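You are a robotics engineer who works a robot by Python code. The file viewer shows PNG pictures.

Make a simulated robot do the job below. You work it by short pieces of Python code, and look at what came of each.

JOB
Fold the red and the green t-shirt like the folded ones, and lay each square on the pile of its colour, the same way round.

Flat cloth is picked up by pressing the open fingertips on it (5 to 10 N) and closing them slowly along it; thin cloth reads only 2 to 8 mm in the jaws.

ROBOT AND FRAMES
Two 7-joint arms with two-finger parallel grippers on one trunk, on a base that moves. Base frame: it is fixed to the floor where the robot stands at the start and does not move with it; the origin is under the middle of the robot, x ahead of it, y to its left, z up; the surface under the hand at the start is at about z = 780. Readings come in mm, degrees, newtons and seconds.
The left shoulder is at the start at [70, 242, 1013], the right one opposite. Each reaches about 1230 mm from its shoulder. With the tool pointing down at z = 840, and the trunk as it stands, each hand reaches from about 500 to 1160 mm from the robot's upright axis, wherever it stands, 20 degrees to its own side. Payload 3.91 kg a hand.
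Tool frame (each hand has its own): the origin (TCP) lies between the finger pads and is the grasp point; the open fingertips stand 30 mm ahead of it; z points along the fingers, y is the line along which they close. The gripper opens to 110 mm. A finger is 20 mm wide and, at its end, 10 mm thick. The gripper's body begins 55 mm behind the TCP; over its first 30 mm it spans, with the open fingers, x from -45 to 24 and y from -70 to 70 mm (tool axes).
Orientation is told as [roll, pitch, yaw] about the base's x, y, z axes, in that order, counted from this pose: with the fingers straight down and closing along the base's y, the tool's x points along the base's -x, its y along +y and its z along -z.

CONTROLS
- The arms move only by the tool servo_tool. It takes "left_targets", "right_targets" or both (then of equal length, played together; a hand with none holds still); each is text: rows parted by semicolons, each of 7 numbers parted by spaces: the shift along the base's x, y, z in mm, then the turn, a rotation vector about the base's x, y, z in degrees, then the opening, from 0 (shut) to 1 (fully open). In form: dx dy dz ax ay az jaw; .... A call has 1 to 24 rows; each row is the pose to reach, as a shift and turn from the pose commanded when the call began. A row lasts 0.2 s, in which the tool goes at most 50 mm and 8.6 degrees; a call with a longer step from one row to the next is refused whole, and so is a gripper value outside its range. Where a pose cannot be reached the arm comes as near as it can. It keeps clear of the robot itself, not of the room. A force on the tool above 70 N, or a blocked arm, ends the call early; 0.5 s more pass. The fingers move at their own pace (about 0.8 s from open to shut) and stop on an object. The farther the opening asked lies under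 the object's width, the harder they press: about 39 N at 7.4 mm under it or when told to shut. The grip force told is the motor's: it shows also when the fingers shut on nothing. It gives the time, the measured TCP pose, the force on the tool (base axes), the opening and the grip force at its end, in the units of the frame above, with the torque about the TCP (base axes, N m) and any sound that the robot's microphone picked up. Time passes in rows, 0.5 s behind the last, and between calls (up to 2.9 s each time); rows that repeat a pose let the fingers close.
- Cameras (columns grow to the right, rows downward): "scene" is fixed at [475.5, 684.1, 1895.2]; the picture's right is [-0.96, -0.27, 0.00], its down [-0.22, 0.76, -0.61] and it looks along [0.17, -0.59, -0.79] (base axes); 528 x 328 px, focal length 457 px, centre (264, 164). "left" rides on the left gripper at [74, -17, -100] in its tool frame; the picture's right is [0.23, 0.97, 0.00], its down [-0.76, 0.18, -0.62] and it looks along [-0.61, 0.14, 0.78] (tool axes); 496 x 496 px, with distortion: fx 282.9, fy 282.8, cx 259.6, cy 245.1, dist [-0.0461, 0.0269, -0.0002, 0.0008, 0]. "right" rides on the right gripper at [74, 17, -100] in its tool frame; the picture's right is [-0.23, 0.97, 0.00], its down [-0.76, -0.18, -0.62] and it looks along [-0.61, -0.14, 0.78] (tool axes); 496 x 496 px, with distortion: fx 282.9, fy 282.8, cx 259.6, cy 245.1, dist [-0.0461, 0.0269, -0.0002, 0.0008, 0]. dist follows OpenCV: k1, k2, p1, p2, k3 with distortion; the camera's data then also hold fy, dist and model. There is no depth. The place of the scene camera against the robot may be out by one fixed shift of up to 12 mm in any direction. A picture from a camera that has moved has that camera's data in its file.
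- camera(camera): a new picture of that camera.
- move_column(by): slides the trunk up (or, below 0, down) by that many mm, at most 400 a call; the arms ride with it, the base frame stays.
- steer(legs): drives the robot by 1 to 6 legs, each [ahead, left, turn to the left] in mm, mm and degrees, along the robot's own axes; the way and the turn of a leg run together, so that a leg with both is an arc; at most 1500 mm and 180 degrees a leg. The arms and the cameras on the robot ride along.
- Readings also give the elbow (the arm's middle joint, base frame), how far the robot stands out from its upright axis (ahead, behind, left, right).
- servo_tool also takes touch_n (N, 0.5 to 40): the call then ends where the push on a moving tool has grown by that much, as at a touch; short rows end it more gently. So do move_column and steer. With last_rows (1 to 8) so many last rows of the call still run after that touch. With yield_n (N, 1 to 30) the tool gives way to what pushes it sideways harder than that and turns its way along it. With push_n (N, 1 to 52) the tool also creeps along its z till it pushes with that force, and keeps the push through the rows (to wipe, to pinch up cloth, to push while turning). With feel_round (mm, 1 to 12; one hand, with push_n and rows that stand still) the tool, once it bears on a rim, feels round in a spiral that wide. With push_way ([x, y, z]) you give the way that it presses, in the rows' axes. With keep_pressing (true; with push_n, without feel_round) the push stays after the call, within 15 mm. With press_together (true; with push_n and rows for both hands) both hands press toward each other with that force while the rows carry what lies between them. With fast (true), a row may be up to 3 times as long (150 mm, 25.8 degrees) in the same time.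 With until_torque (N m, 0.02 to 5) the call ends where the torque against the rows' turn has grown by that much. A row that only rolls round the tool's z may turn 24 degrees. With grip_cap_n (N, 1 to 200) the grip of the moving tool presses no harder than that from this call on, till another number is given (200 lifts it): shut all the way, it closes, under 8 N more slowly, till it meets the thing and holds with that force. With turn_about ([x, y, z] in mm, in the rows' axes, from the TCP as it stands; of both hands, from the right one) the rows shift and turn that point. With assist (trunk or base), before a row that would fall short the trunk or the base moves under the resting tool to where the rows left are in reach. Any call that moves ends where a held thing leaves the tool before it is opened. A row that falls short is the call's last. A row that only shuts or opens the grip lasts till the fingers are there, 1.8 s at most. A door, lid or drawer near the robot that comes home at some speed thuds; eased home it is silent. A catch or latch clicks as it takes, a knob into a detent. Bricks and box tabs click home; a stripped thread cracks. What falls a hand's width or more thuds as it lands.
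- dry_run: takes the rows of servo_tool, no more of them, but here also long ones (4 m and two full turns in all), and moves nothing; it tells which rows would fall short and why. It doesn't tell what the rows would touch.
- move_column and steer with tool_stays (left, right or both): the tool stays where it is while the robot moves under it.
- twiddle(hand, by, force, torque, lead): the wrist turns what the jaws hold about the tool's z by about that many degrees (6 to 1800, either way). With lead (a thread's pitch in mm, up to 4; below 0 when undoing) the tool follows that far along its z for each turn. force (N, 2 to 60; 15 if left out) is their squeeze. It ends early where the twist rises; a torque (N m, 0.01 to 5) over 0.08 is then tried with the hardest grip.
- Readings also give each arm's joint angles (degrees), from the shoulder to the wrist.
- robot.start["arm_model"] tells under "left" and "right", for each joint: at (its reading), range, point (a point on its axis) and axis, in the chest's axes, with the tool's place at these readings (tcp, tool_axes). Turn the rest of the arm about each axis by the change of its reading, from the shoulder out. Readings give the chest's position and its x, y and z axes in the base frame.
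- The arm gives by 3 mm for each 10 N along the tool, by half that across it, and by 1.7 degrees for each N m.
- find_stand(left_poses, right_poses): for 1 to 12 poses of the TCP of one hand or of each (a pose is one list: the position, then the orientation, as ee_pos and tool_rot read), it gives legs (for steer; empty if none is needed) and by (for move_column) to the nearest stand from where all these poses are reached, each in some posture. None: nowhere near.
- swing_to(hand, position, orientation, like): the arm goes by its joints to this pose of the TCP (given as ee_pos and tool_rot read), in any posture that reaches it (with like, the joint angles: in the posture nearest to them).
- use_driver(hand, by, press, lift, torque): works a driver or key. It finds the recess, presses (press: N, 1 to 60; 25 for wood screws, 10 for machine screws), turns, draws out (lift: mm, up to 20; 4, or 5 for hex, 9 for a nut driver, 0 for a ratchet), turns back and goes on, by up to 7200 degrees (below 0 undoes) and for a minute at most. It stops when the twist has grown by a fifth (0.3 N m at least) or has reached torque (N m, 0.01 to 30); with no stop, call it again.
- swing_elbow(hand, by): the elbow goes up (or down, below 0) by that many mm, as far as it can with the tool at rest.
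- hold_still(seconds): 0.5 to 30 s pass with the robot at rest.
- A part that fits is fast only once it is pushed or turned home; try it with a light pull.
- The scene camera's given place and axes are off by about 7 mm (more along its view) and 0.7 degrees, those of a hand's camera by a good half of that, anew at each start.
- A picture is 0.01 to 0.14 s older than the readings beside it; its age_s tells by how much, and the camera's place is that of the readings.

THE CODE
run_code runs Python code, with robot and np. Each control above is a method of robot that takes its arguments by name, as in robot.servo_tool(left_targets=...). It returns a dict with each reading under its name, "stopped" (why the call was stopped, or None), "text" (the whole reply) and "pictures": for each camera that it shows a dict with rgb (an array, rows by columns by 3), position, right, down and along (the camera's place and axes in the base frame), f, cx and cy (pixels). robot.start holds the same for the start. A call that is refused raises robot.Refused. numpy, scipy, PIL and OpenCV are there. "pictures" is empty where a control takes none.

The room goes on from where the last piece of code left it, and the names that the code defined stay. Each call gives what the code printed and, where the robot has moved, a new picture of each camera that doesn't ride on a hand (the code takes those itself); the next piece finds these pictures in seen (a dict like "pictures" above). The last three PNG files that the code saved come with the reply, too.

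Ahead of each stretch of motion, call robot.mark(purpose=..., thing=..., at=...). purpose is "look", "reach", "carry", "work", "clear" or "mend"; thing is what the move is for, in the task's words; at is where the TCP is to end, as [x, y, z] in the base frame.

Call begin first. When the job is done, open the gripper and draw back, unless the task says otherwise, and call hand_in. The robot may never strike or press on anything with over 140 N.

Request:
begin()

```text
The code runs in /workdir/runs/start0.
t: 0.0
left_ee_pos: [651.6, 204.6, 1053.3]
left_tool_rot: [0.0, 0.1, 0.0]
left_contact_force: [0.0, 0.0, 0.0]
left_ft_torque: [0.0, 0.0, 0.0]
left_finger_gap: 110.0
left_finger_force: 0.0
left_joint angles: [115.7, 51.0, -93.8, 115.5, -68.8, 97.4, -114.6]
left_elbow: [404.0, 639.0, 1171.0]
right_ee_pos: [806.1, -371.4, 1094.9]
right_tool_rot: [0.0, 0.1, 0.0]
right_contact_force: [0.0, 0.0, 0.0]
right_ft_torque: [0.0, 0.0, 0.0]
right_finger_gap: 110.0
right_finger_force: 0.0
right_joint angles: [123.6, 51.1, -108.2, 90.2, -69.7, 98.2, -142.8]
right_elbow: [382.1, -641.0, 1206.0]
trunk travel left (down, up): [-458.0, 482.0]
robot x, y, heading: [-0.1, -4.5, 0.0]
stands out: [870.0, 270.0, 720.0, 730.0]
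chest position: [9.2, -0.6, 1012.1]
chest axes: [[1.0, 0.0, -0.0091], [0.0, 1.0, 0.0006], [0.0091, -0.0006, 1.0]]
at 0 s; pictures: scene
```

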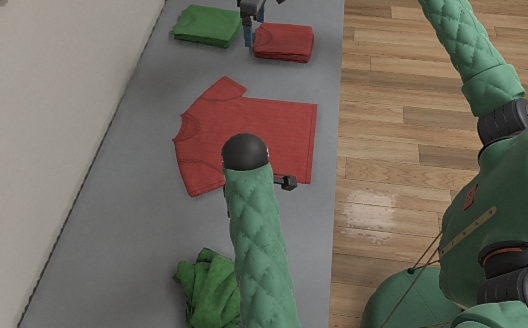

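```python
import numpy as np, cv2, json
from PIL import Image
print({k:(v if k not in ('pictures',) else None) for k,v in robot.start.items()})
P={}
for c in ['scene','left','right']:
    r=robot.camera(camera=c)
    p=r['pictures'][c]; P[c]=p
    print(c,{k:v for k,v in p.items() if k!='rgb'})
    s=3 if c=='scene' else 2
    Image.fromarray(p['rgb']).resize((p['rgb'].shape[1]*s,p['rgb'].shape[0]*s),Image.LANCZOS).save(f'{c}0.png')
```

```text
{'stopped': None, 'text': 't: 0.0\nleft_ee_pos: [651.6, 204.6, 1053.3]\nleft_tool_rot: [0.0, 0.1, 0.0]\nleft_contact_force: [0.0, 0.0, 0.0]\nleft_ft_torque: [0.0, 0.0, 0.0]\nleft_finger_gap: 110.0\nleft_finger_force: 0.0\nleft_joint angles: [115.7, 51.0, -93.8, 115.5, -68.8, 97.4, -114.6]\nleft_elbow: [404.0, 639.0, 1171.0]\nright_ee_pos: [806.1, -371.4, 1094.9]\nright_tool_rot: [0.0, 0.1, 0.0]\nright_contact_force: [0.0, 0.0, 0.0]\nright_ft_torque: [0.0, 0.0, 0.0]\nright_finger_gap: 110.0\nright_finger_force: 0.0\nright_joint angles: [123.6, 51.1, -108.2, 90.2, -69.7, 98.2, -142.8]\nright_elbow: [382.1, -641.0, 1206.0]\ntrunk travel left (down, up): [-458.0, 482.0]\nrobot x, y, heading: [-0.1, -4.5, 0.0]\nstands out: [870.0, 270.0, 720.0, 730.0]\nchest position: [9.2, -0.6, 1012.1]\nchest axes: [[1.0, 0.0, -0.0091], [0.0, 1.0, 0.0006], [0.0091, -0.0006, 1.0]]', 't': 0.0, 'left_ee_pos': [651.6, 204.6, 1053.3], 'left_tool_rot': [0.0, 0.1, 0.0], 'left_contact_force': [0.0, 0.0, 0.0], 'left_ft_torque': [0.0, 0.0, 0.0], 'left_finger_gap': 110.0, 'left_finger_force': 0.0, 'left_joint angles': [115.7, 51.0, -93.8, 115.5, -68.8, 97.4, -114.6], 'left_elbow': [404.0, 639.0, 1171.0], 'right_ee_pos': [806.1, -371.4, 1094.9], 'right_tool_rot': [0.0, 0.1, 0.0], 'right_contact_force': [0.0, 0.0, 0.0], 'right_ft_torque': [0.0, 0.0, 0.0], 'right_finger_gap':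 110.0, 'right_finger_force': 0.0, 'right_joint angles': [123.6, 51.1, -108.2, 90.2, -69.7, 98.2, -142.8], 'right_elbow': [382.1, -641.0, 1206.0], 'trunk travel left (down, up)': [-458.0, 482.0], 'robot x, y, heading': [-0.1, -4.5, 0.0], 'stands out': [870.0, 270.0, 720.0, 730.0], 'chest position': [9.2, -0.6, 1012.1], 'chest axes': [[1.0, 0.0, -0.0091], [0.0, 1.0, 0.0006], [0.0091, -0.0006, 1.0]], 'pictures': None, 'arm_model': {'left': {'at': [115.67, 50.96, -93.83, 115.49, -68.82, 97.37, -114.6], 'range': [[-66.0, 170.0], [-23.0, 147.0], [-147.0, 147.0], [2.0, 144.0], [-164.0, 164.0], [-115.0, 115.0], [-172.0, 172.0]], 'point': [[60.7, 156.4, 1.2], [60.7, 243.1, 1.2], [152.4, 369.1, 46.2], [393.3, 639.8, 161.8], [489.5, 511.8, 197.2], [629.0, 205.8, 243.3], [630.0, 205.8, 188.3]], 'axis': [[0.0, -1.0, 0.0006], [-0.4414, 0.0005, 0.8973], [-0.5652, -0.7768, -0.2776], [0.3939, 0.0415, -0.9182], [-0.411, 0.9015, -0.1356], [0.9089, 0.4167, 0.0153], [-0.017, 0.0003, 0.9999]], 'slides': [False, False, False, False, False, False, False], 'tcp': [632.3, 205.8, 53.3], 'tool_axes': [[-0.9999, -0.0004, -0.017], [-0.0004, 1.0, -0.0003], [0.017, -0.0003, -0.9999]]}, 'right': {'at': [123.58, 51.08, -108.17, 90.15, -69.65, 98.17, -142.79], 'range': [[-66.0, 170.0], [-23.0, 147.0], [-147.0, 147.0], [2.0, 144.0], [-164.0, 164.0], [-115.0, 115.0], [-172.0, 172.0]], 'point': [[60.7, -155.3, 1.4], [60.7, -241.9, 1.4], [145.1, -368.1, 58.7], [371.3, -640.4, 198.0], [516.2, -573.5, 235.8], [782.8, -370.1, 288.4], [783.7, -370.1, 233.4]], 'axis': [[0.0, -1.0, 0.0006], [0.5607, -0.0005, -0.828], [0.5202, -0.7778, 0.3527], [-0.3318, 0.1965, 0.9227], [0.7855, 0.5991, 0.1549], [-0.6052, 0.796, -0.0102], [0.0166, -0.0002, -0.9999]], 'slides': [False, False, False, False, False, False, False], 'tcp':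 [786.0, -370.2, 98.4], 'tool_axes': [[-0.9999, -0.0006, -0.0166], [-0.0005, 1.0, -0.0003], [0.0166, -0.0002, -0.9999]]}}}
scene {'position': array([ 475.5,  684.1, 1895.2]), 'right': array([-0.9621, -0.2728,  0.    ]), 'down': array([-0.2154,  0.7597, -0.6135]), 'along': array([ 0.1673, -0.5903, -0.7897]), 'f': 456.6, 'cx': 264.0, 'cy': 164.0, 'age_s': 0.092}
left {'position': array([ 578.7,  188. , 1153.4]), 'right': array([-0.2286,  0.9736,  0.001 ]), 'down': array([0.7616, 0.1782, 0.623 ]), 'along': array([ 0.6064,  0.1432, -0.7822]), 'f': 282.9, 'cx': 259.6, 'cy': 245.1, 'fy': 282.8, 'dist': array([-0.0461,  0.0269, -0.0002,  0.0008,  0.    ]), 'model': 'radial', 'age_s': 0.112}
right {'position': array([ 731.8, -355.2, 1195.5]), 'right': array([2.259e-01, 9.742e-01, 9.000e-04]), 'down': array([ 0.7624, -0.1773,  0.6223]), 'along': array([ 0.6064, -0.14  , -0.7827]), 'f': 282.9, 'cx': 259.6, 'cy': 245.1, 'fy': 282.8, 'dist': array([-0.0461,  0.0269, -0.0002,  0.0008,  0.    ]), 'model': 'radial', 'age_s': 0.095}
at 0 s; pictures: scene0.png, left0.png, right0.png
```

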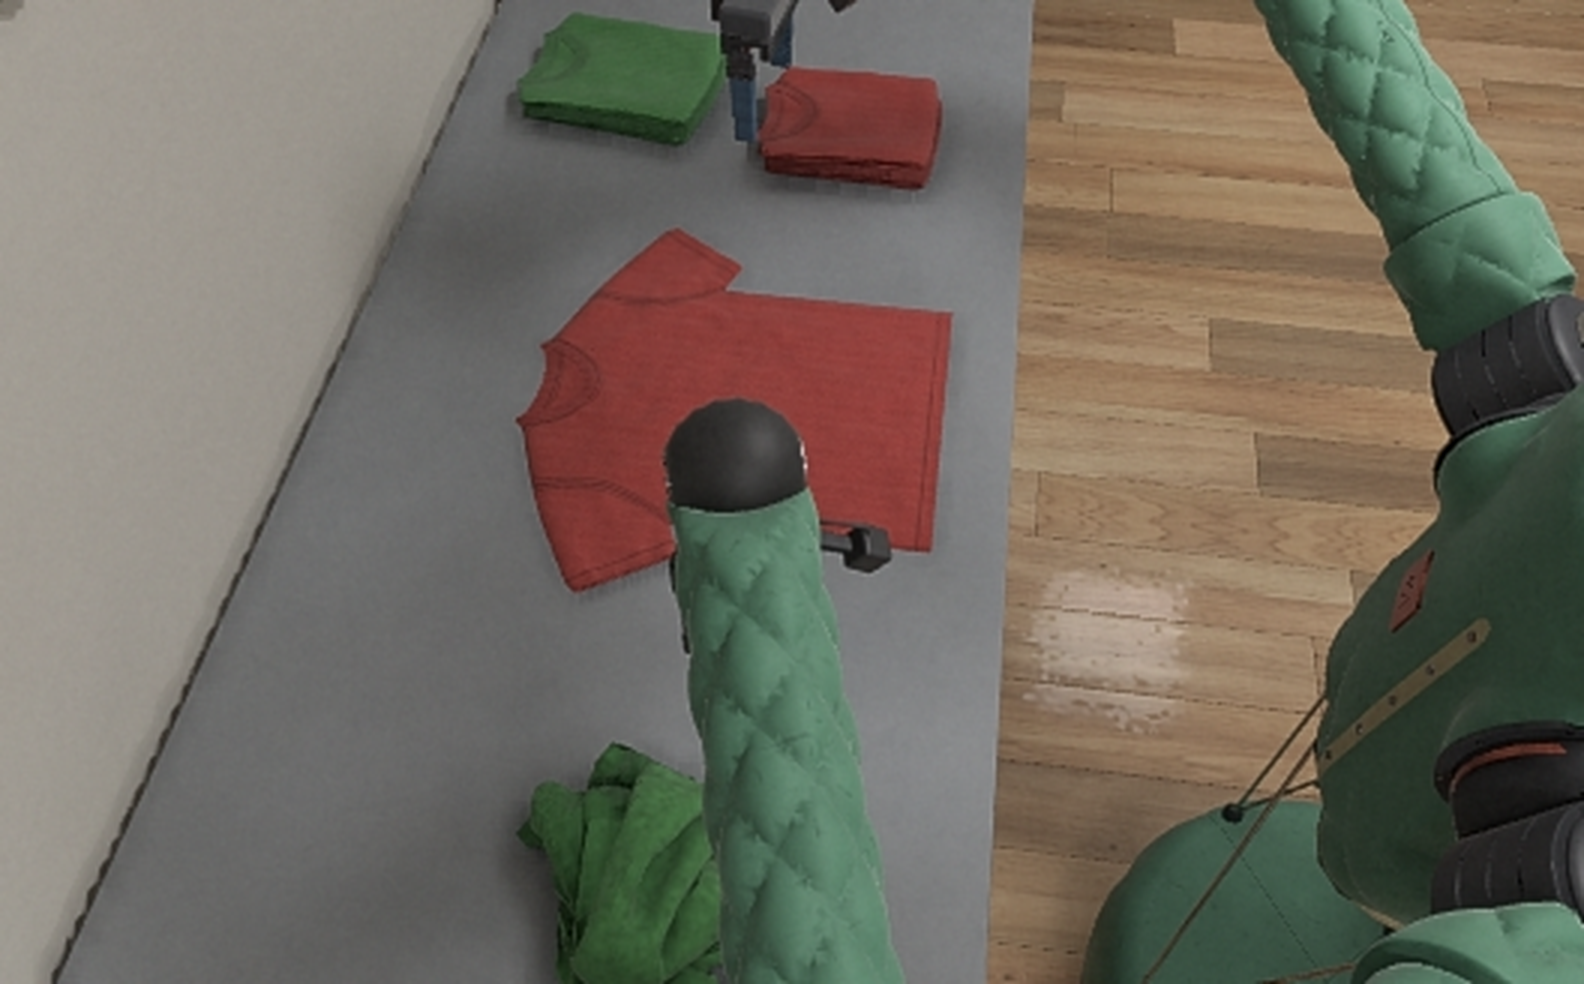

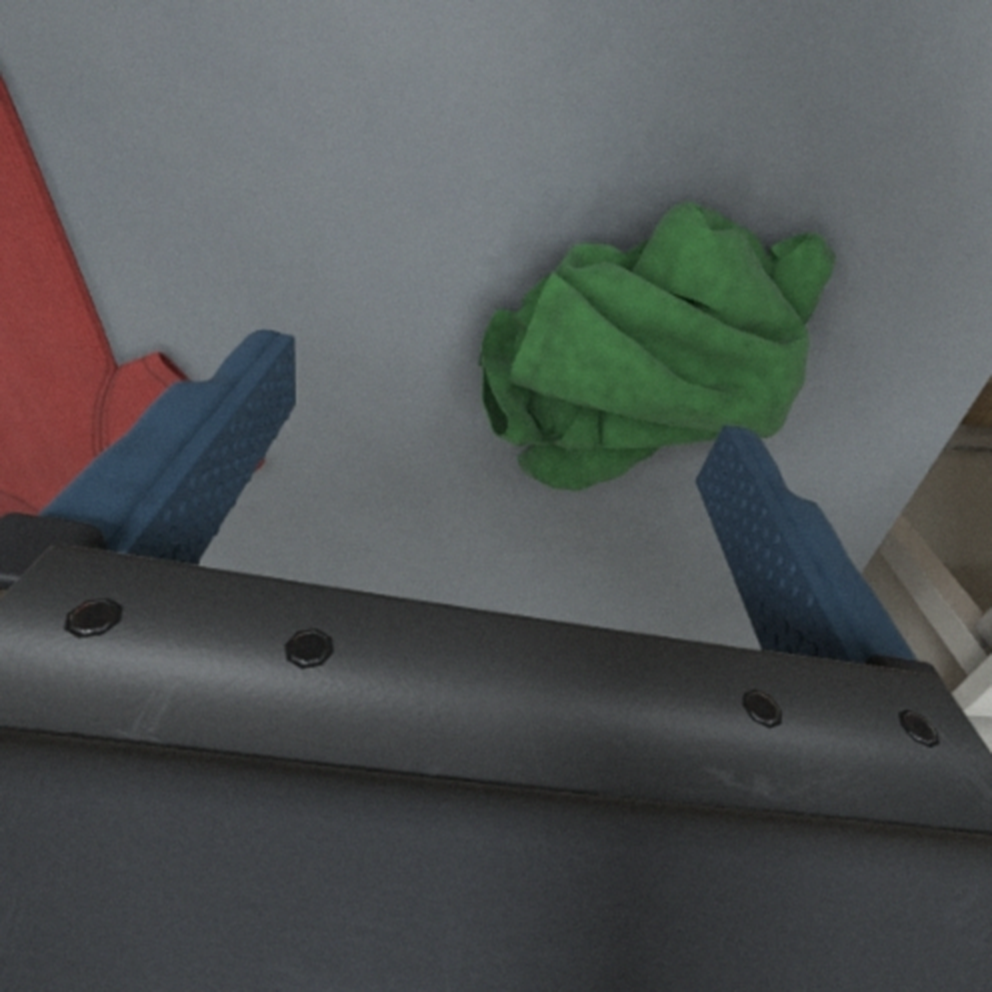

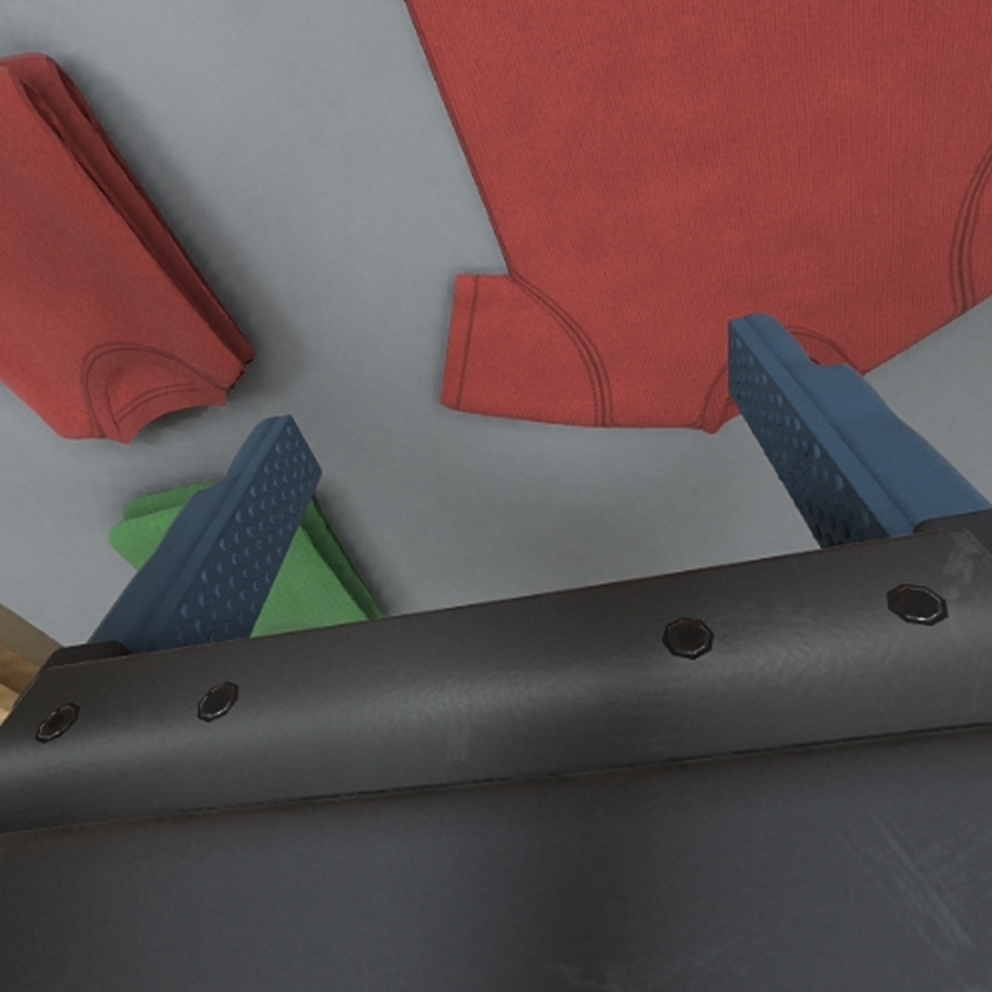

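```python
def proj(p,X):
    X=np.asarray(X,float); d=X-p['position']
    x=d@p['right']; y=d@p['down']; z=d@p['along']
    z=np.where(z<1,1e-3,z)
    a=x/z;b=y/z
    if 'dist' in p:
        k1,k2,p1,p2,k3=p['dist']; r2=a*a+b*b
        r2=np.minimum(r2,10)
        f=1+k1*r2+k2*r2*r2+k3*r2**3
        a,b=a*f+2*p1*a*b+p2*(r2+2*a*a), b*f+p1*(r2+2*b*b)+2*p2*a*b
    return np.stack([p['f']*a+p['cx'],p.get('fy',p['f'])*b+p['cy']],-1)
def ray(p,u,v):
    a=(u-p['cx'])/p['f']; b=(v-p['cy'])/p.get('fy',p['f'])
    if 'dist' in p:
        K=np.array([[p['f'],0,p['cx']],[0,p['fy'],p['cy']],[0,0,1.]])
        a,b=cv2.undistortPoints(np.array([[[u,v]]],float),K,np.array(p['dist'],float))[0,0]
    d=a*p['right']+b*p['down']+p['along']
    return d/np.linalg.norm(d)
def onz(p,u,v,z=780):
    d=ray(p,u,v); t=(z-p['position'][2])/d[2]
    return p['position']+t*d
def tri(obs):
    A=np.zeros((3,3));b=np.zeros(3)
    for p,u,v in obs:
        d=ray(p,u,v);M=np.eye(3)-np.outer(d,d);A+=M;b+=M@p['position']
    X=np.linalg.solve(A,b)
    return X,[np.linalg.norm(np.cross(ray(p,u,v),X-p['position'])) for p,u,v in obs]
def ortho(p,xr=(350,1250),yr=(-950,850),z=780,s=0.8,grid=100,name=None,gain=1.0):
    # up = +x, left = +y
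    H=int((xr[1]-xr[0])*s);W=int((yr[1]-yr[0])*s)
    xs=xr[1]-(np.arange(H)+.5)/s; ys=yr[1]-(np.arange(W)+.5)/s
    X=np.stack(np.broadcast_arrays(xs[:,None],ys[None,:],np.array(float(z))),-1)
    uv=proj(p,X).astype(np.float32)
    im=cv2.remap(p['rgb'],uv[...,0],uv[...,1],cv2.INTER_CUBIC)
    im=np.clip(im.astype(float)*gain,0,255).astype(np.uint8)
    im=np.ascontiguousarray(im)
    if grid:
        ov=im.copy()
        for x in range(int(np.ceil(xr[0]/grid)*grid),int(xr[1])+1,grid):
            r=int((xr[1]-x)*s); cv2.line(ov,(0,r),(W,r),(255,255,0),1)
        for y in range(int(np.ceil(yr[0]/grid)*grid),int(yr[1])+1,grid):
            c=int((yr[1]-y)*s); cv2.line(ov,(c,0),(c,H),(255,255,0),1)
        im=cv2.addWeighted(ov,0.3,im,0.7,0)
        for x in range(int(np.ceil(xr[0]/grid)*grid),int(xr[1])+1,grid):
            r=int((xr[1]-x)*s); cv2.putText(im,str(x),(2,r-2),0,0.45,(255,255,255),1,cv2.LINE_AA)
        for y in range(int(np.ceil(yr[0]/grid)*grid),int(yr[1])+1,grid):
            c=int((yr[1]-y)*s); cv2.putText(im,str(y),(c+2,14),0,0.45,(255,255,255),1,cv2.LINE_AA)
    if name: Image.fromarray(im).save(name)
    return im
ortho(P['scene'],name='o_scene.png',xr=(350,1400),yr=(-1000,850),gain=1.3)
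ortho(P['right'],name='o_right.png',xr=(550,1300),yr=(-950,100),s=1.3)
ortho(P['left'],name='o_left.png',xr=(400,1200),yr=(-100,900),s=1.3)
```

```text
at 0 s; pictures: o_scene.png, o_right.png, o_left.png
```

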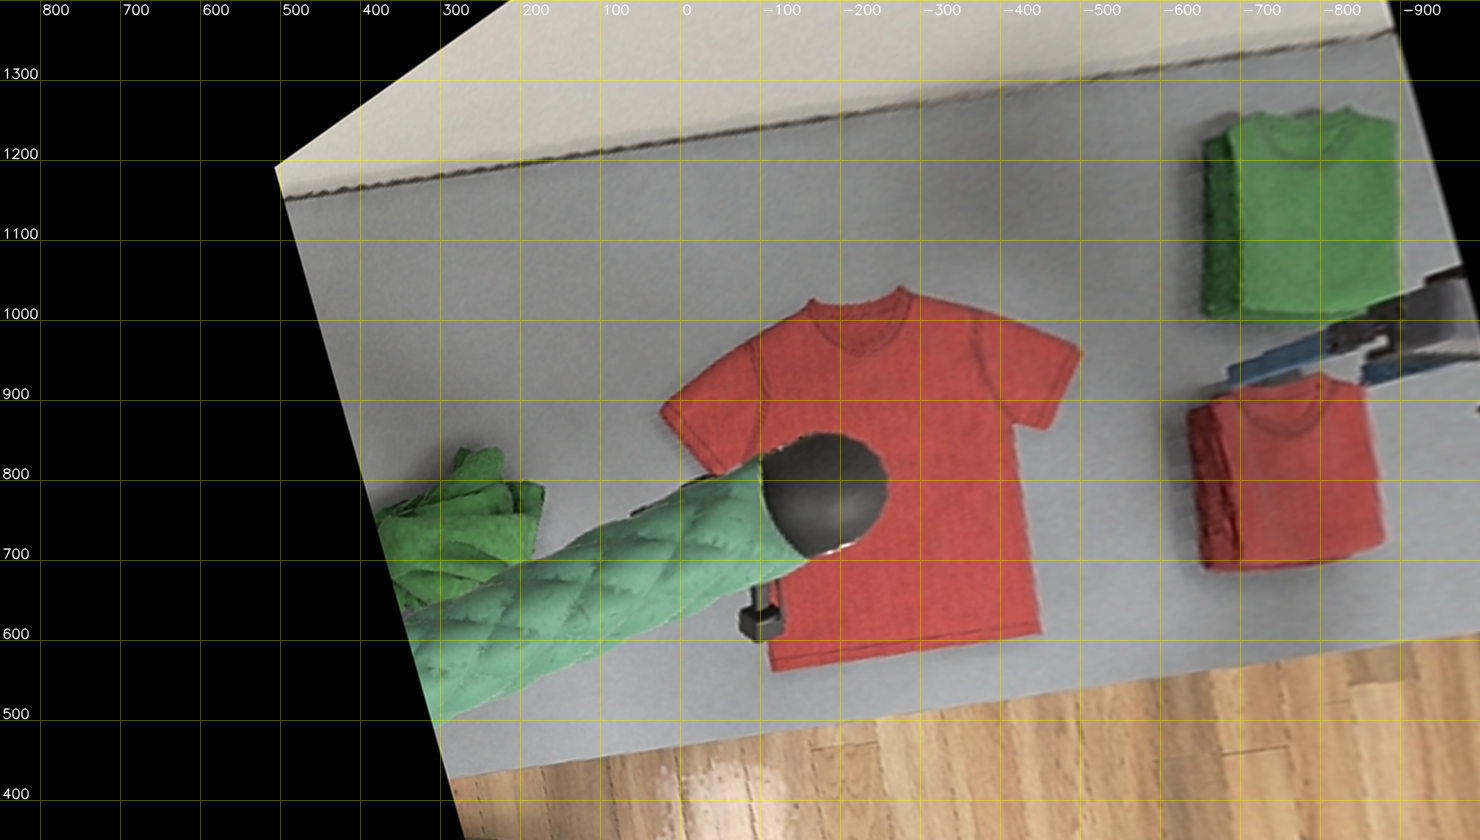

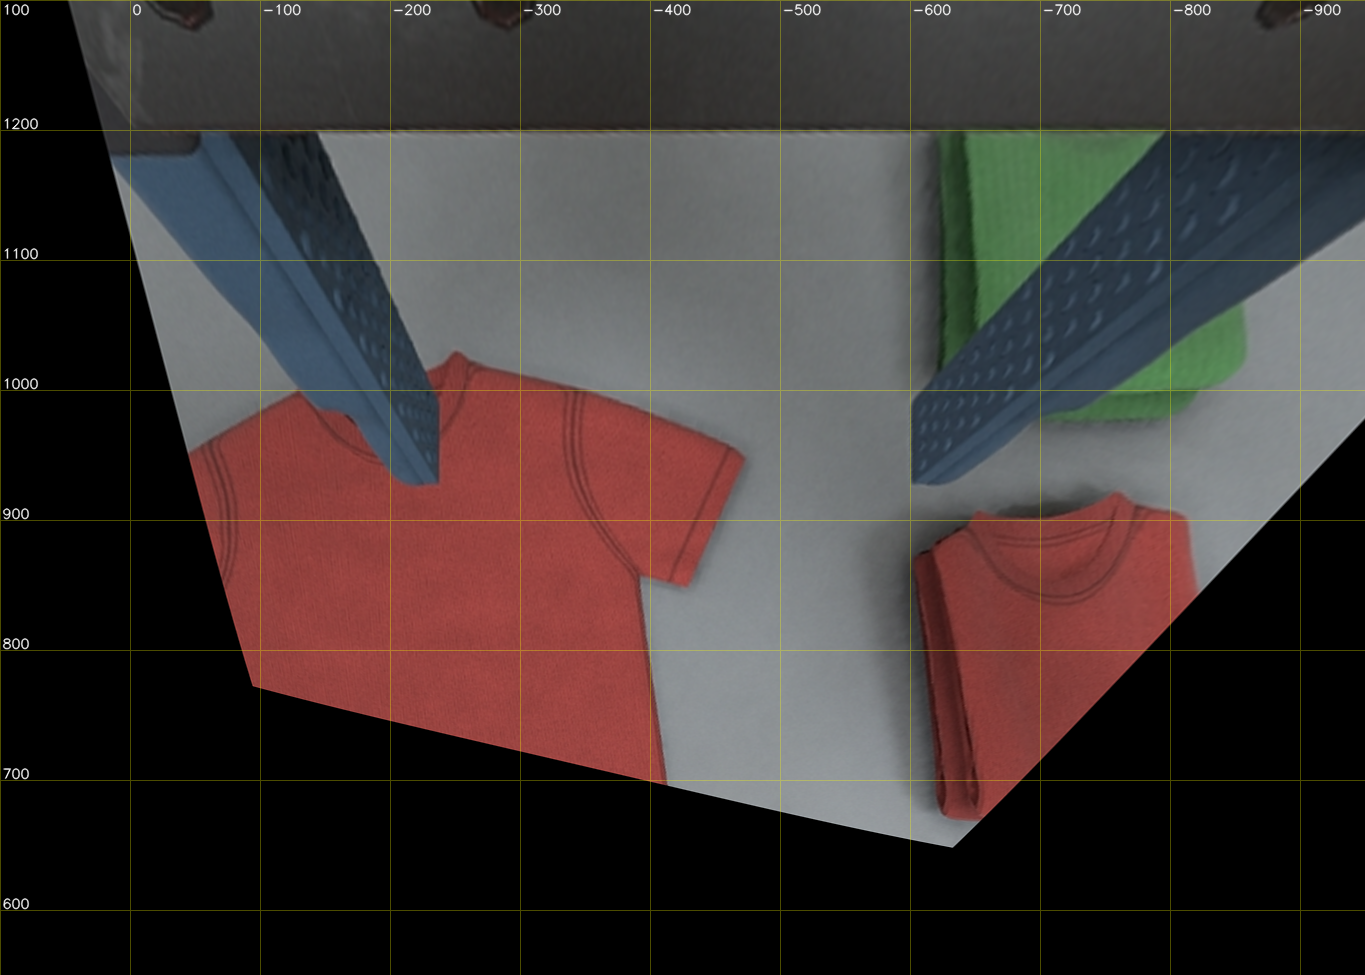

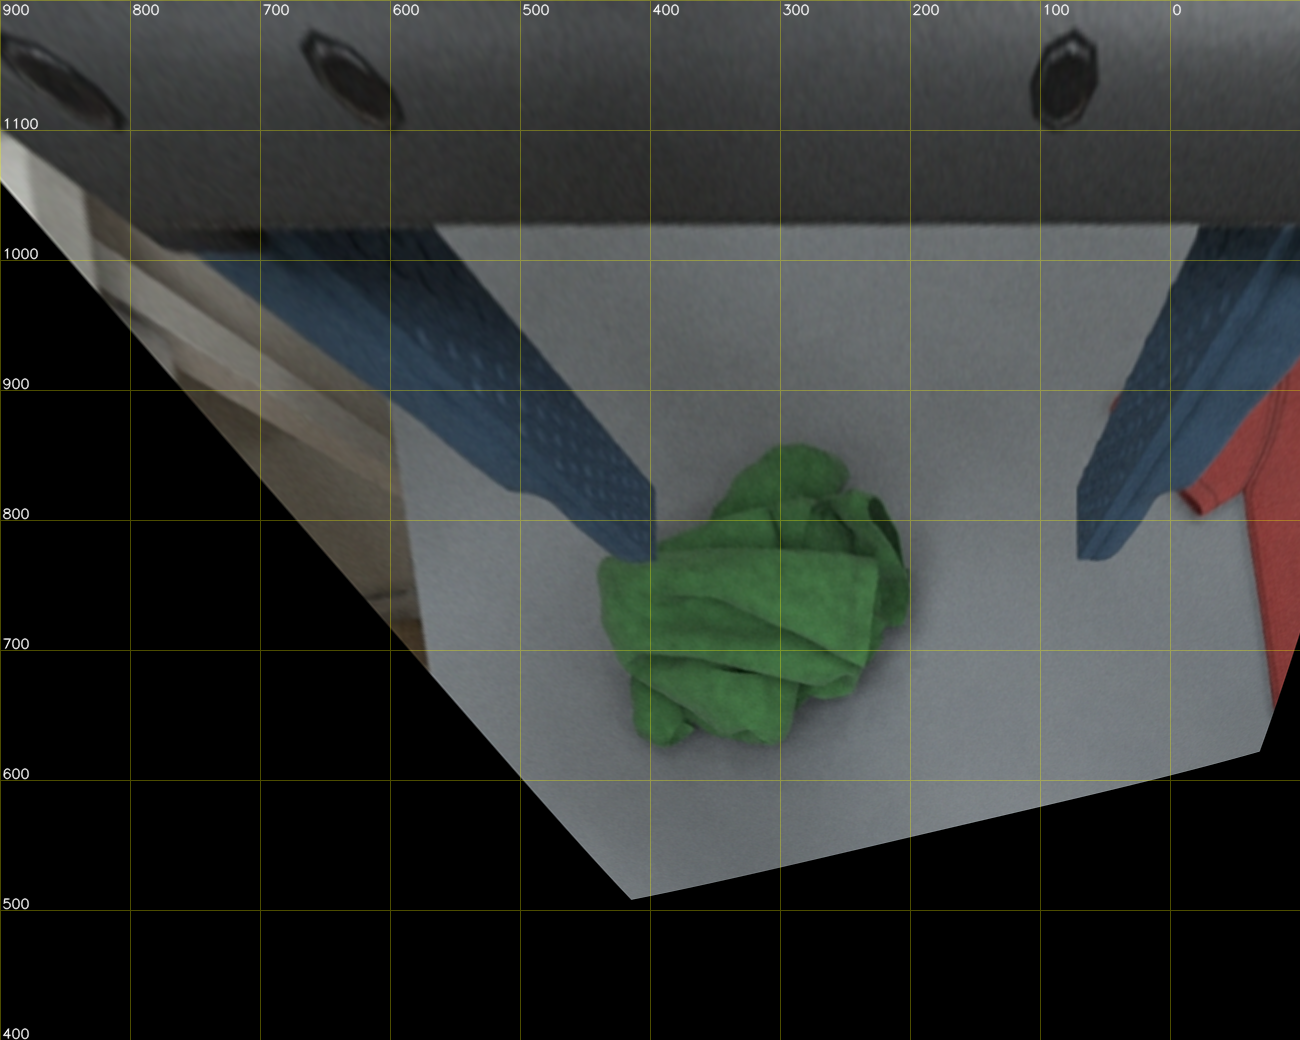

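```python
def crop(p,u0,v0,u1,v1,s,name,gain=1.0):
    im=p['rgb'][v0:v1,u0:u1]
    im=cv2.resize(im,None,fx=s,fy=s,interpolation=cv2.INTER_CUBIC)
    im=np.clip(im.astype(float)*gain,0,255).astype(np.uint8)
    Image.fromarray(im).save(name)
def avgpic(c,n=6):
    ps=[robot.camera(camera=c)['pictures'][c] for _ in range(n)]
    p=dict(ps[0]); p['rgb']=np.mean([q['rgb'].astype(float) for q in ps],0).round().astype(np.uint8)
    return p
for c in P: P[c]=avgpic(c)
crop(P['scene'],160,0,330,80,9,'a.png',1.5)
crop(P['right'],0,10,220,330,4,'b.png',1.4)
crop(P['scene'],160,65,330,205,8,'c.png',1.5)
```

```text
at 0 s; pictures: a.png, b.png, c.png
```

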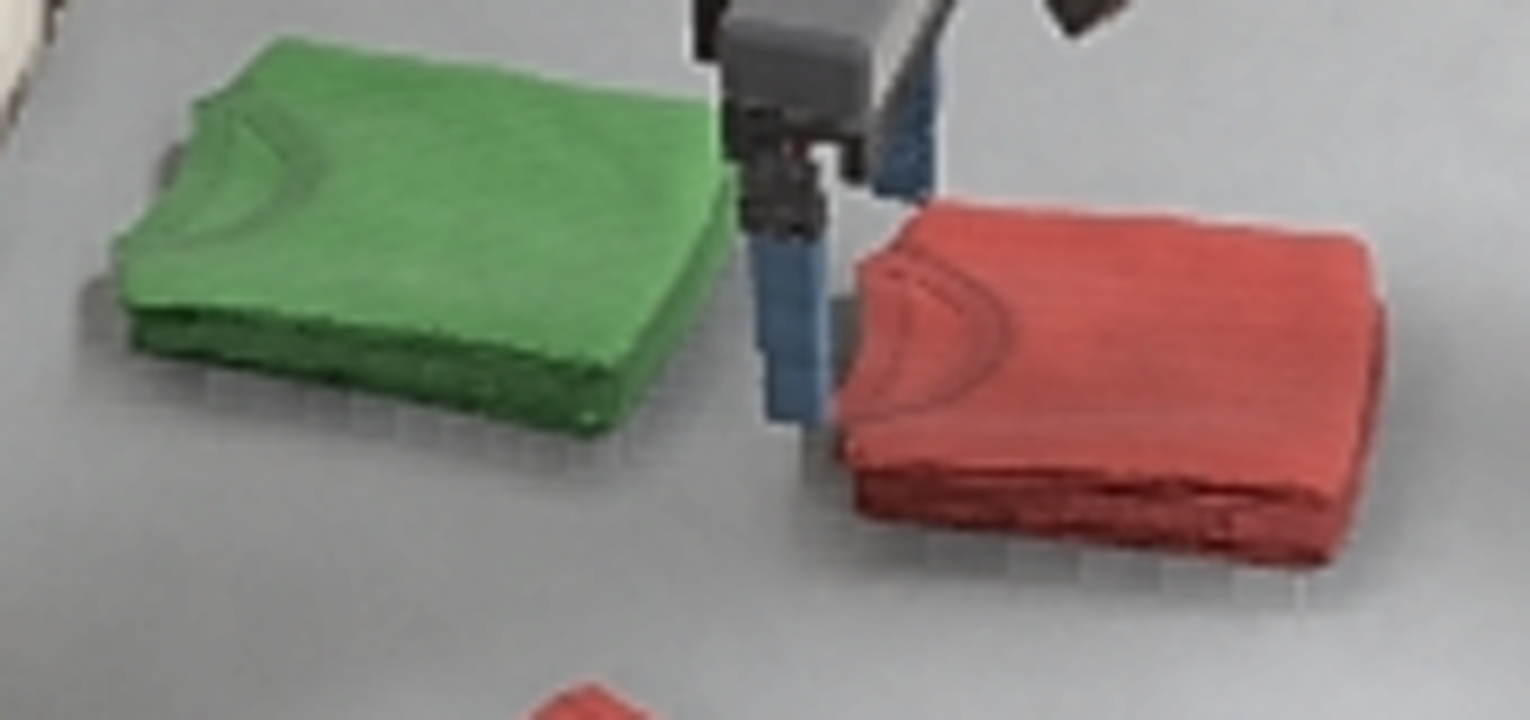

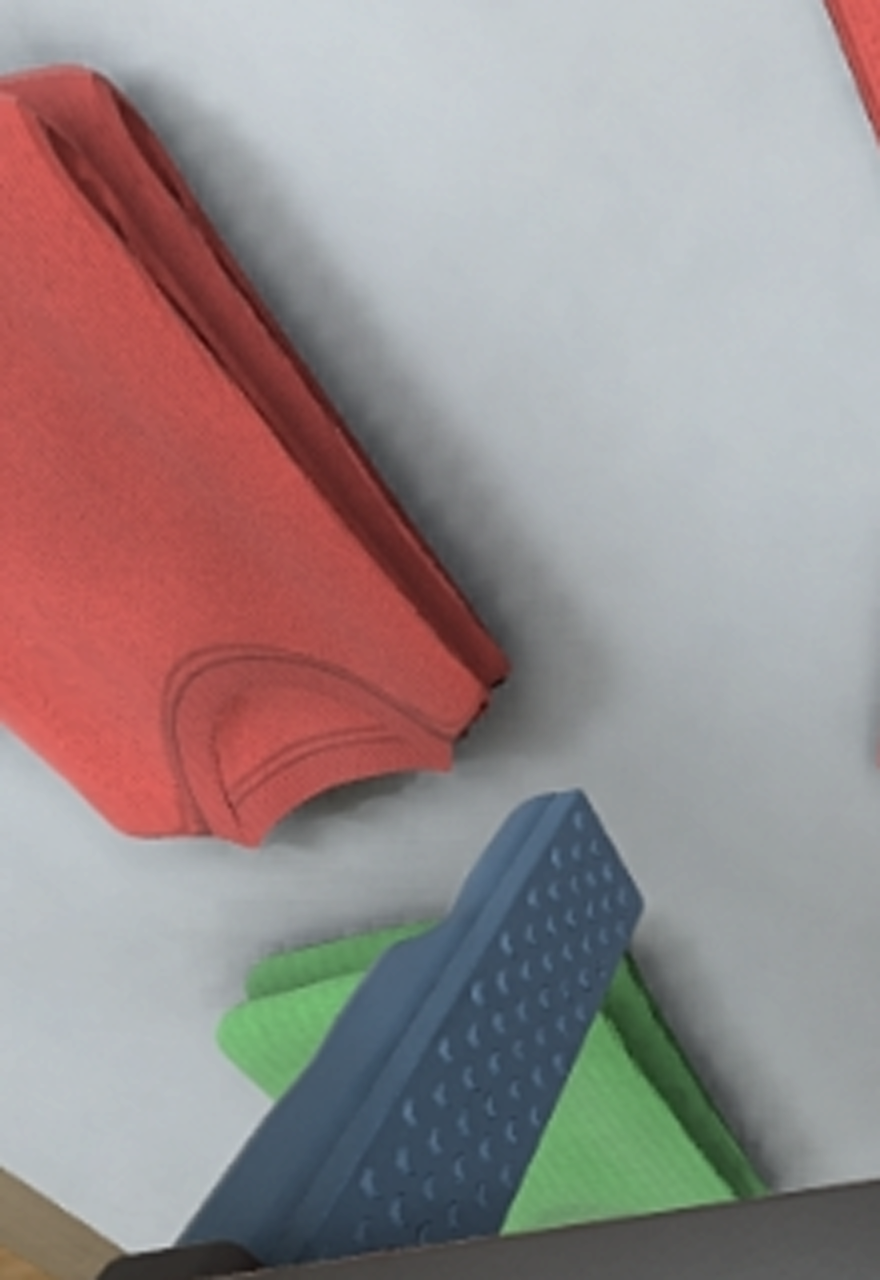

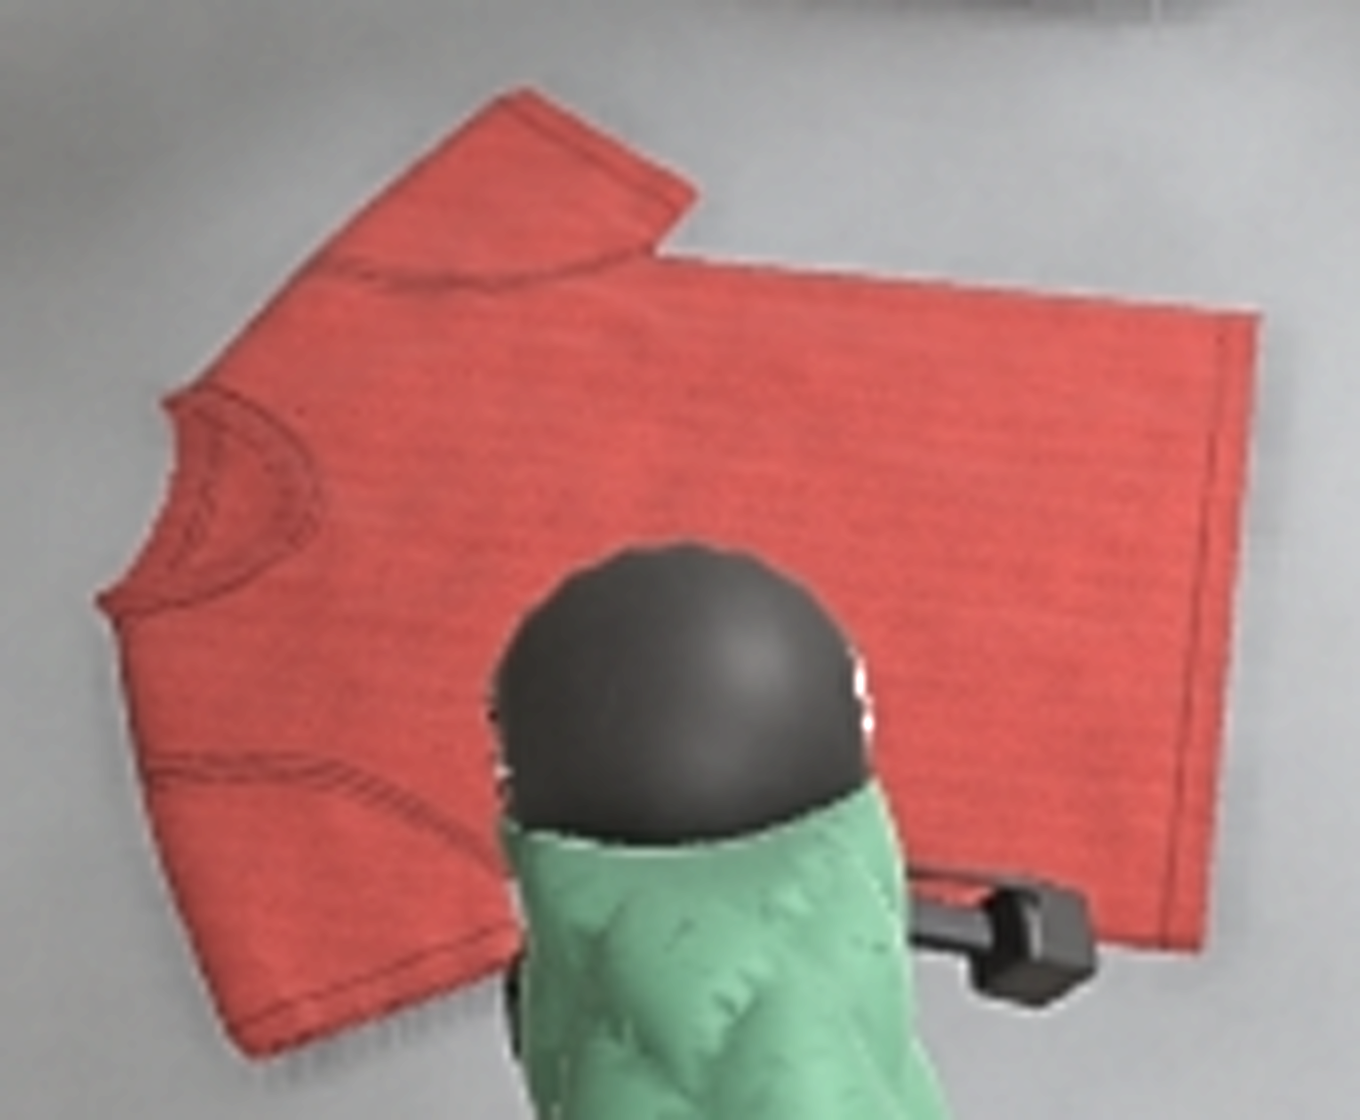

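```python
S=P['scene'];R=P['right'];L=P['left']
# features in zoom crops -> pixel coords (centre convention)
def zc(u0,v0,s): return lambda a,b:(u0+(a+.5)/s-.5,v0+(b+.5)/s-.5)
cs=zc(160,65,8); ca=zc(160,0,9); cb=zc(0,10,4); c2=zc(0,0,2)
sh={'collarR':cs(162,402),'collarL':cs(96,602),'slRtop':cs(525,86),'slRbot':cs(698,192),'pitR':cs(657,253),'hemR':cs(1262,314),'hemL':cs(1202,954),'slLtop':cs(252,1062)}
rh={'collarR':c2(713,433),'slRtop':c2(441,404),'slRbot':c2(456,275),'pitR':c2(510,274)}
for k in sh:
    print(k,onz(S,*sh[k],783).round(0), (onz(R,*rh[k],783).round(0),tri([(S,*sh[k]),(R,*rh[k])])) if k in rh else '')
print('pile red collar tips',tri([(S,*ca(858,262)),(R,*cb(258,848))]),tri([(S,*ca(835,400)),(R,*cb(452,772))]))
print('neck', tri([(S,*ca(1012,335)),(R,*cb(205,652))]))
# table edge
g=S['rgb'].astype(float)
pts=[]
for v in range(5,325,8):
    row=g[v,315:355]; d=row[:,0]-row[:,2]
    i=np.argmax(d>20); 
    if i>0:
        f=(20-d[i-1])/(d[i]-d[i-1]); pts.append(onz(S,315+i-1+f,v,780)[:2])
pts=np.array(pts); k=np.polyfit(pts[:,1],pts[:,0],1); print('edge',k,np.degrees(np.arctan(-k[0])))
print('base front',onz(S,362,315,150),onz(S,362,315,300))
```

```text
collarR [1041. -272.  783.] (array([1027., -252.,  783.]), (array([1025.93348571, -255.20039008,  796.91415664]), [np.float64(7.225504489189112), np.float64(7.225504489189102)]))
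collarL [1024. -161.  783.] 
slRtop [ 958. -501.  783.] (array([ 947., -472.,  783.]), (array([ 937.8882806 , -464.72962077,  813.69086528]), [np.float64(6.330062537151534), np.float64(6.330062537151509)]))
slRbot [ 862. -456.  783.] (array([ 848., -429.,  783.]), (array([ 845.21250151, -423.20304589,  813.85853194]), [np.float64(5.607656631948847), np.float64(5.607656631948975)]))
pitR [ 868. -414.  783.] (array([ 856., -391.,  783.]), (array([ 853.85077957, -388.65224362,  807.67669305]), [np.float64(4.808474598740305), np.float64(4.808474598740567)]))
hemR [ 606. -449.  783.] 
hemL [ 559. -113.  783.] 
slLtop [882.  29. 783.] 
pile red collar tips (array([ 888.82683804, -674.10866954,  871.42303759]), [np.float64(7.798166095298044), np.float64(7.798166095298367)]) (array([ 874.37761237, -587.46818908,  872.18587366]), [np.float64(5.2385565323336465), np.float64(5.238556532333414)])
neck (array([ 809.31594676, -611.25057311,  902.05413464]), [np.float64(3.9862074997425796), np.float64(3.98620749974254)])
edge [-1.43618455e-01  4.67336747e+02] 8.17284538269166
base front [281.33959414 -14.99840408 150.        ] [298.0276877   45.08912779 300.        ]
at 0 s; pictures: none, as the robot has not moved
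```

```python
from scipy.spatial.transform import Rotation as Rot, Slerp
from scipy.interpolate import CubicSpline, PchipInterpolator
TH=np.radians(8.2)
Rt=Rot.from_euler('z',TH).as_matrix()
def B(u,v,z): return Rt@np.array([u,v,z],float)      # table frame -> base
def T(p): return Rt.T@np.asarray(p,float)
R0=np.diag([-1.,1,-1])
def rpy2R(r): return Rot.from_euler('xyz',r,degrees=True).as_matrix()@R0
def R2rpy(M): return Rot.from_matrix(M@R0).as_euler('xyz',degrees=True)
def ori(yaw,tu=0,tv=0):
    # yaw relative to table; fingers point tu degrees toward +u and tv toward +v
    return Rt@Rot.from_rotvec(np.radians([tv,-tu,0])).as_matrix()@Rot.from_euler('z',yaw,degrees=True).as_matrix()@R0
last=dict(robot.start)
def upd(r):
    for k,v in r.items():
        if k not in('pictures',): last[k]=v
    return r
def pose(h): return np.array(last[h+'_ee_pos'],float), rpy2R(last[h+'_tool_rot'])
def tip(h):
    p,M=pose(h); return T(p+30*M[:,2])
def show(r=None):
    if r is not None: print('stopped:',r.get('stopped'),'t',r.get('t'))
    for h in('left','right'):
        print(h,'tip(u,v,z)',tip(h).round(1),'rot',last[h+'_tool_rot'],'F',last[h+'_contact_force'],'gap',last[h+'_finger_gap'],'gf',last[h+'_finger_force'],'q',last[h+'_joint angles'])
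AM=robot.start['arm_model']
def fk(h,q):
    m=AM[h];Tm=np.eye(4);pts=[]
    for i in range(7):
        a=np.array(m['axis'][i]);a/=np.linalg.norm(a);p=np.array(m['point'][i])
        pts.append((Tm@np.r_[p,1])[:3])
        Rr=Rot.from_rotvec(a*np.radians(q[i]-m['at'][i])).as_matrix()
        G=np.eye(4);G[:3,:3]=Rr;G[:3,3]=p-Rr@p;Tm=Tm@G
    return (Tm@np.r_[m['tcp'],1])[:3],Tm[:3,:3]@np.array(m['tool_axes']).T,np.array(pts)
def orthoT(p,ur=(430,1230),vr=(-1050,400),z=783,s=1.0,grid=50,name=None,gain=1.3,marks=()):
    H=int((ur[1]-ur[0])*s);W=int((vr[1]-vr[0])*s)
    us=ur[1]-(np.arange(H)+.5)/s; vs=vr[1]-(np.arange(W)+.5)/s
    X=np.stack(np.broadcast_arrays(us[:,None],vs[None,:],np.array(float(z))),-1)@Rt.T
    uv=proj(p,X).astype(np.float32)
    im=cv2.remap(p['rgb'],uv[...,0],uv[...,1],cv2.INTER_CUBIC)
    im=np.ascontiguousarray(np.clip(im.astype(float)*gain,0,255).astype(np.uint8))
    if grid:
        ov=im.copy()
        U=range(int(np.ceil(ur[0]/grid)*grid),int(ur[1])+1,grid);V=range(int(np.ceil(vr[0]/grid)*grid),int(vr[1])+1,grid)
        for x in U: r=int((ur[1]-x)*s); cv2.line(ov,(0,r),(W,r),(255,255,0),1)
        for y in V: c=int((vr[1]-y)*s); cv2.line(ov,(c,0),(c,H),(255,255,0),1)
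        im=cv2.addWeighted(ov,0.2,im,0.8,0)
        for x in U: r=int((ur[1]-x)*s); cv2.putText(im,str(x),(2,r-2),0,0.42,(255,255,255),1,cv2.LINE_AA)
        for y in V: c=int((vr[1]-y)*s); cv2.putText(im,str(y),(c+2,14),0,0.42,(255,255,255),1,cv2.LINE_AA)
    for m in marks: cv2.drawMarker(im,(int((vr[1]-m[1])*s),int((ur[1]-m[0])*s)),(0,255,255),cv2.MARKER_CROSS,10,1)
    if name: Image.fromarray(im).save(name)
    return im
for k in sh: print(k,T(onz(S,*sh[k],783)).round(0),T(onz(R,*rh[k],783)).round(0) if k in rh else '')
# overlay of known finger tips in scene
im=cv2.resize(S['rgb'][0:70,220:300],None,fx=12,fy=12,interpolation=cv2.INTER_CUBIC)
p,M=pose('right')
for sy in(-65,-55,55,65):
    for sx in(-10,10):
        uv=proj(S,p+M@np.array([sx,sy,30.])); cv2.circle(im,(int((uv[0]-220+.5)*12),int((uv[1]+.5)*12)),3,(255,255,0),-1)
Image.fromarray(im).save('a.png')
ims=[]
for h in('left','right'):
    im=cv2.resize(P[h]['rgb'][130:280],None,fx=3,fy=3,interpolation=cv2.INTER_CUBIC); p,M=pose(h)
    for sy in(-65,-55,55,65):
        for sx in(-10,10):
            uv=proj(P[h],p+M@np.array([sx,sy,30.])); cv2.circle(im,(int((uv[0]+.5)*3),int((uv[1]-130+.5)*3)),3,(255,255,0),-1)
    ims.append(im)
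Image.fromarray(np.vstack(ims)).save('b.png')
```

```text
collarR [ 992. -417.  783.] [ 981. -396.  783.]
collarL [ 991. -305.  783.] 
slRtop [ 877. -633.  783.] [ 870. -602.  783.]
slRbot [ 788. -574.  783.] [ 778. -545.  783.]
pitR [ 800. -534.  783.] [ 792. -509.  783.]
hemR [ 536. -531.  783.] 
hemL [ 537. -191.  783.] 
slLtop [878. -97. 783.]
at 0 s; pictures: a.png, b.png
```

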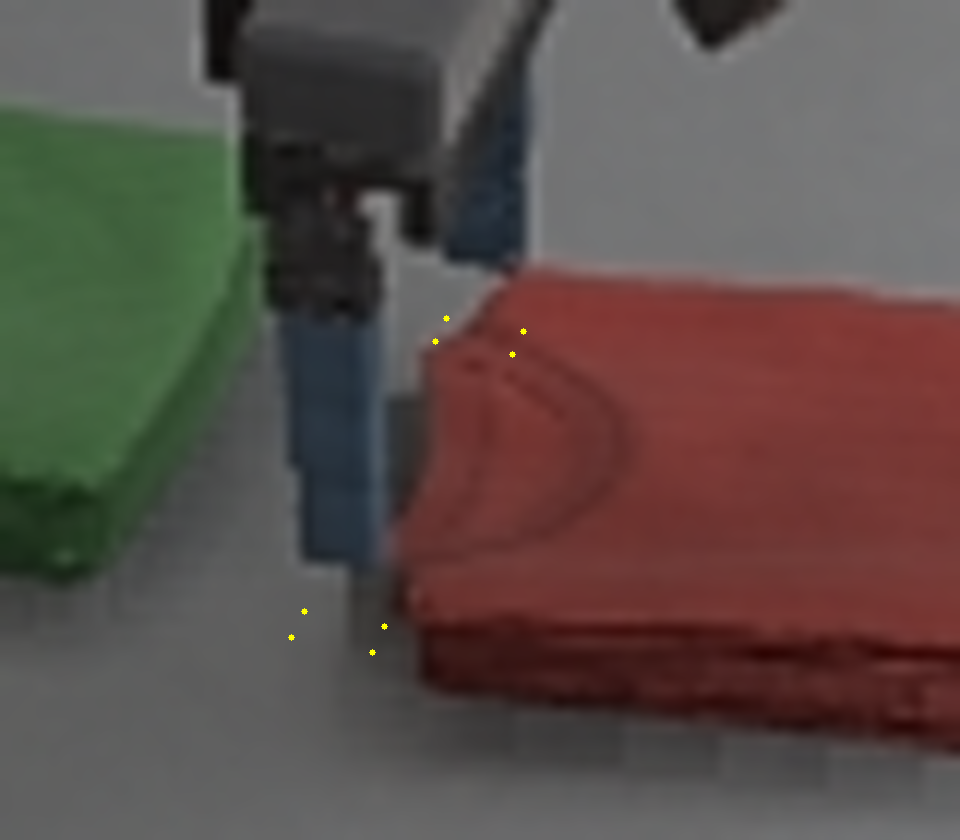

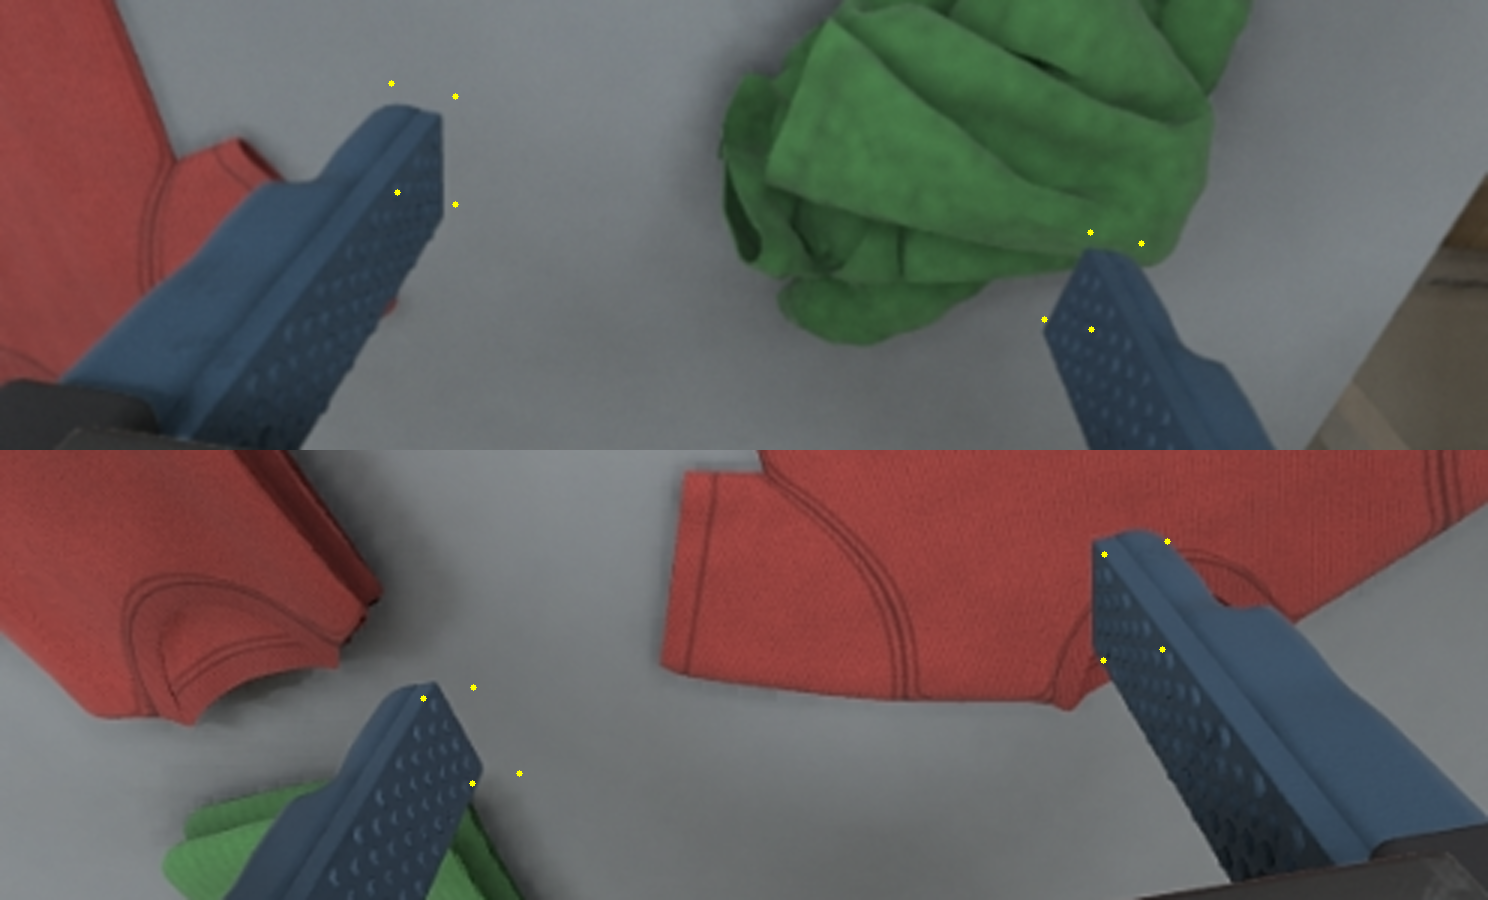

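```python
HIST=[dict(pics=dict(P),read=dict(last))]
def snap(cams=('scene','left','right'),n=3):
    global P
    P={c:avgpic(c,n) for c in cams}
    HIST.append(dict(pics=dict(P),read=dict(last)))
    return P
def base_xyh(): return np.array(last['robot x, y, heading'],float)
def leg_to(u,v,hd=8.2):
    x,y,h=base_xyh(); d=B(u,v,0)[:2]-[x,y]; t=hd-h
    a=np.radians(h+t/2); k=1 if abs(t)<1e-3 else (np.radians(t)/2)/np.sin(np.radians(t)/2)
    return [float(k*(d[0]*np.cos(a)+d[1]*np.sin(a))),float(k*(-d[0]*np.sin(a)+d[1]*np.cos(a))),float(t)]
lg=leg_to(0,-337);print(lg)
robot.mark(purpose='reach',thing='red t-shirt',at=B(950,-200,810).round().tolist())
r=upd(robot.steer(legs=[lg])); print(r['text'])
snap()
for c in('left','right'): Image.fromarray(P[c]['rgb']).resize((992,992),Image.LANCZOS).save(c+'.png')
```

```text
[24.537056776207653, -331.9394267600043, 8.2]
t: 2.5
left_ee_pos: [663.6, -33.3, 1052.7]
left_tool_rot: [0.0, 0.1, 8.5]
left_contact_force: [-0.2, 0.2, -0.3]
left_ft_torque: [-0.02, -0.04, -0.01]
left_finger_gap: 110.0
left_finger_force: 0.1
left_joint angles: [115.6, 51.1, -93.8, 115.5, -68.8, 97.4, -114.7]
left_elbow: [355.0, 359.0, 1170.0]
right_ee_pos: [900.4, -580.5, 1095.9]
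right_tool_rot: [0.0, 0.1, 8.5]
right_contact_force: [-0.1, 0.2, 0.0]
right_ft_torque: [-0.01, -0.02, 0.0]
right_finger_gap: 110.0
right_finger_force: 0.1
right_joint angles: [123.6, 51.0, -108.1, 90.2, -69.6, 98.2, -142.7]
right_elbow: [522.0, -911.0, 1207.0]
trunk travel left (down, up): [-458.0, 482.0]
robot x, y, heading: [50.5, -332.2, 8.4]
stands out: [860.0, 270.0, 720.0, 730.0]
chest position: [58.3, -331.2, 1012.2]
chest axes: [[0.9892, 0.146, -0.009], [-0.146, 0.9893, -0.0007], [0.0088, 0.002, 1.0]]
at 2 s; pictures: scene, left.png, right.png
```

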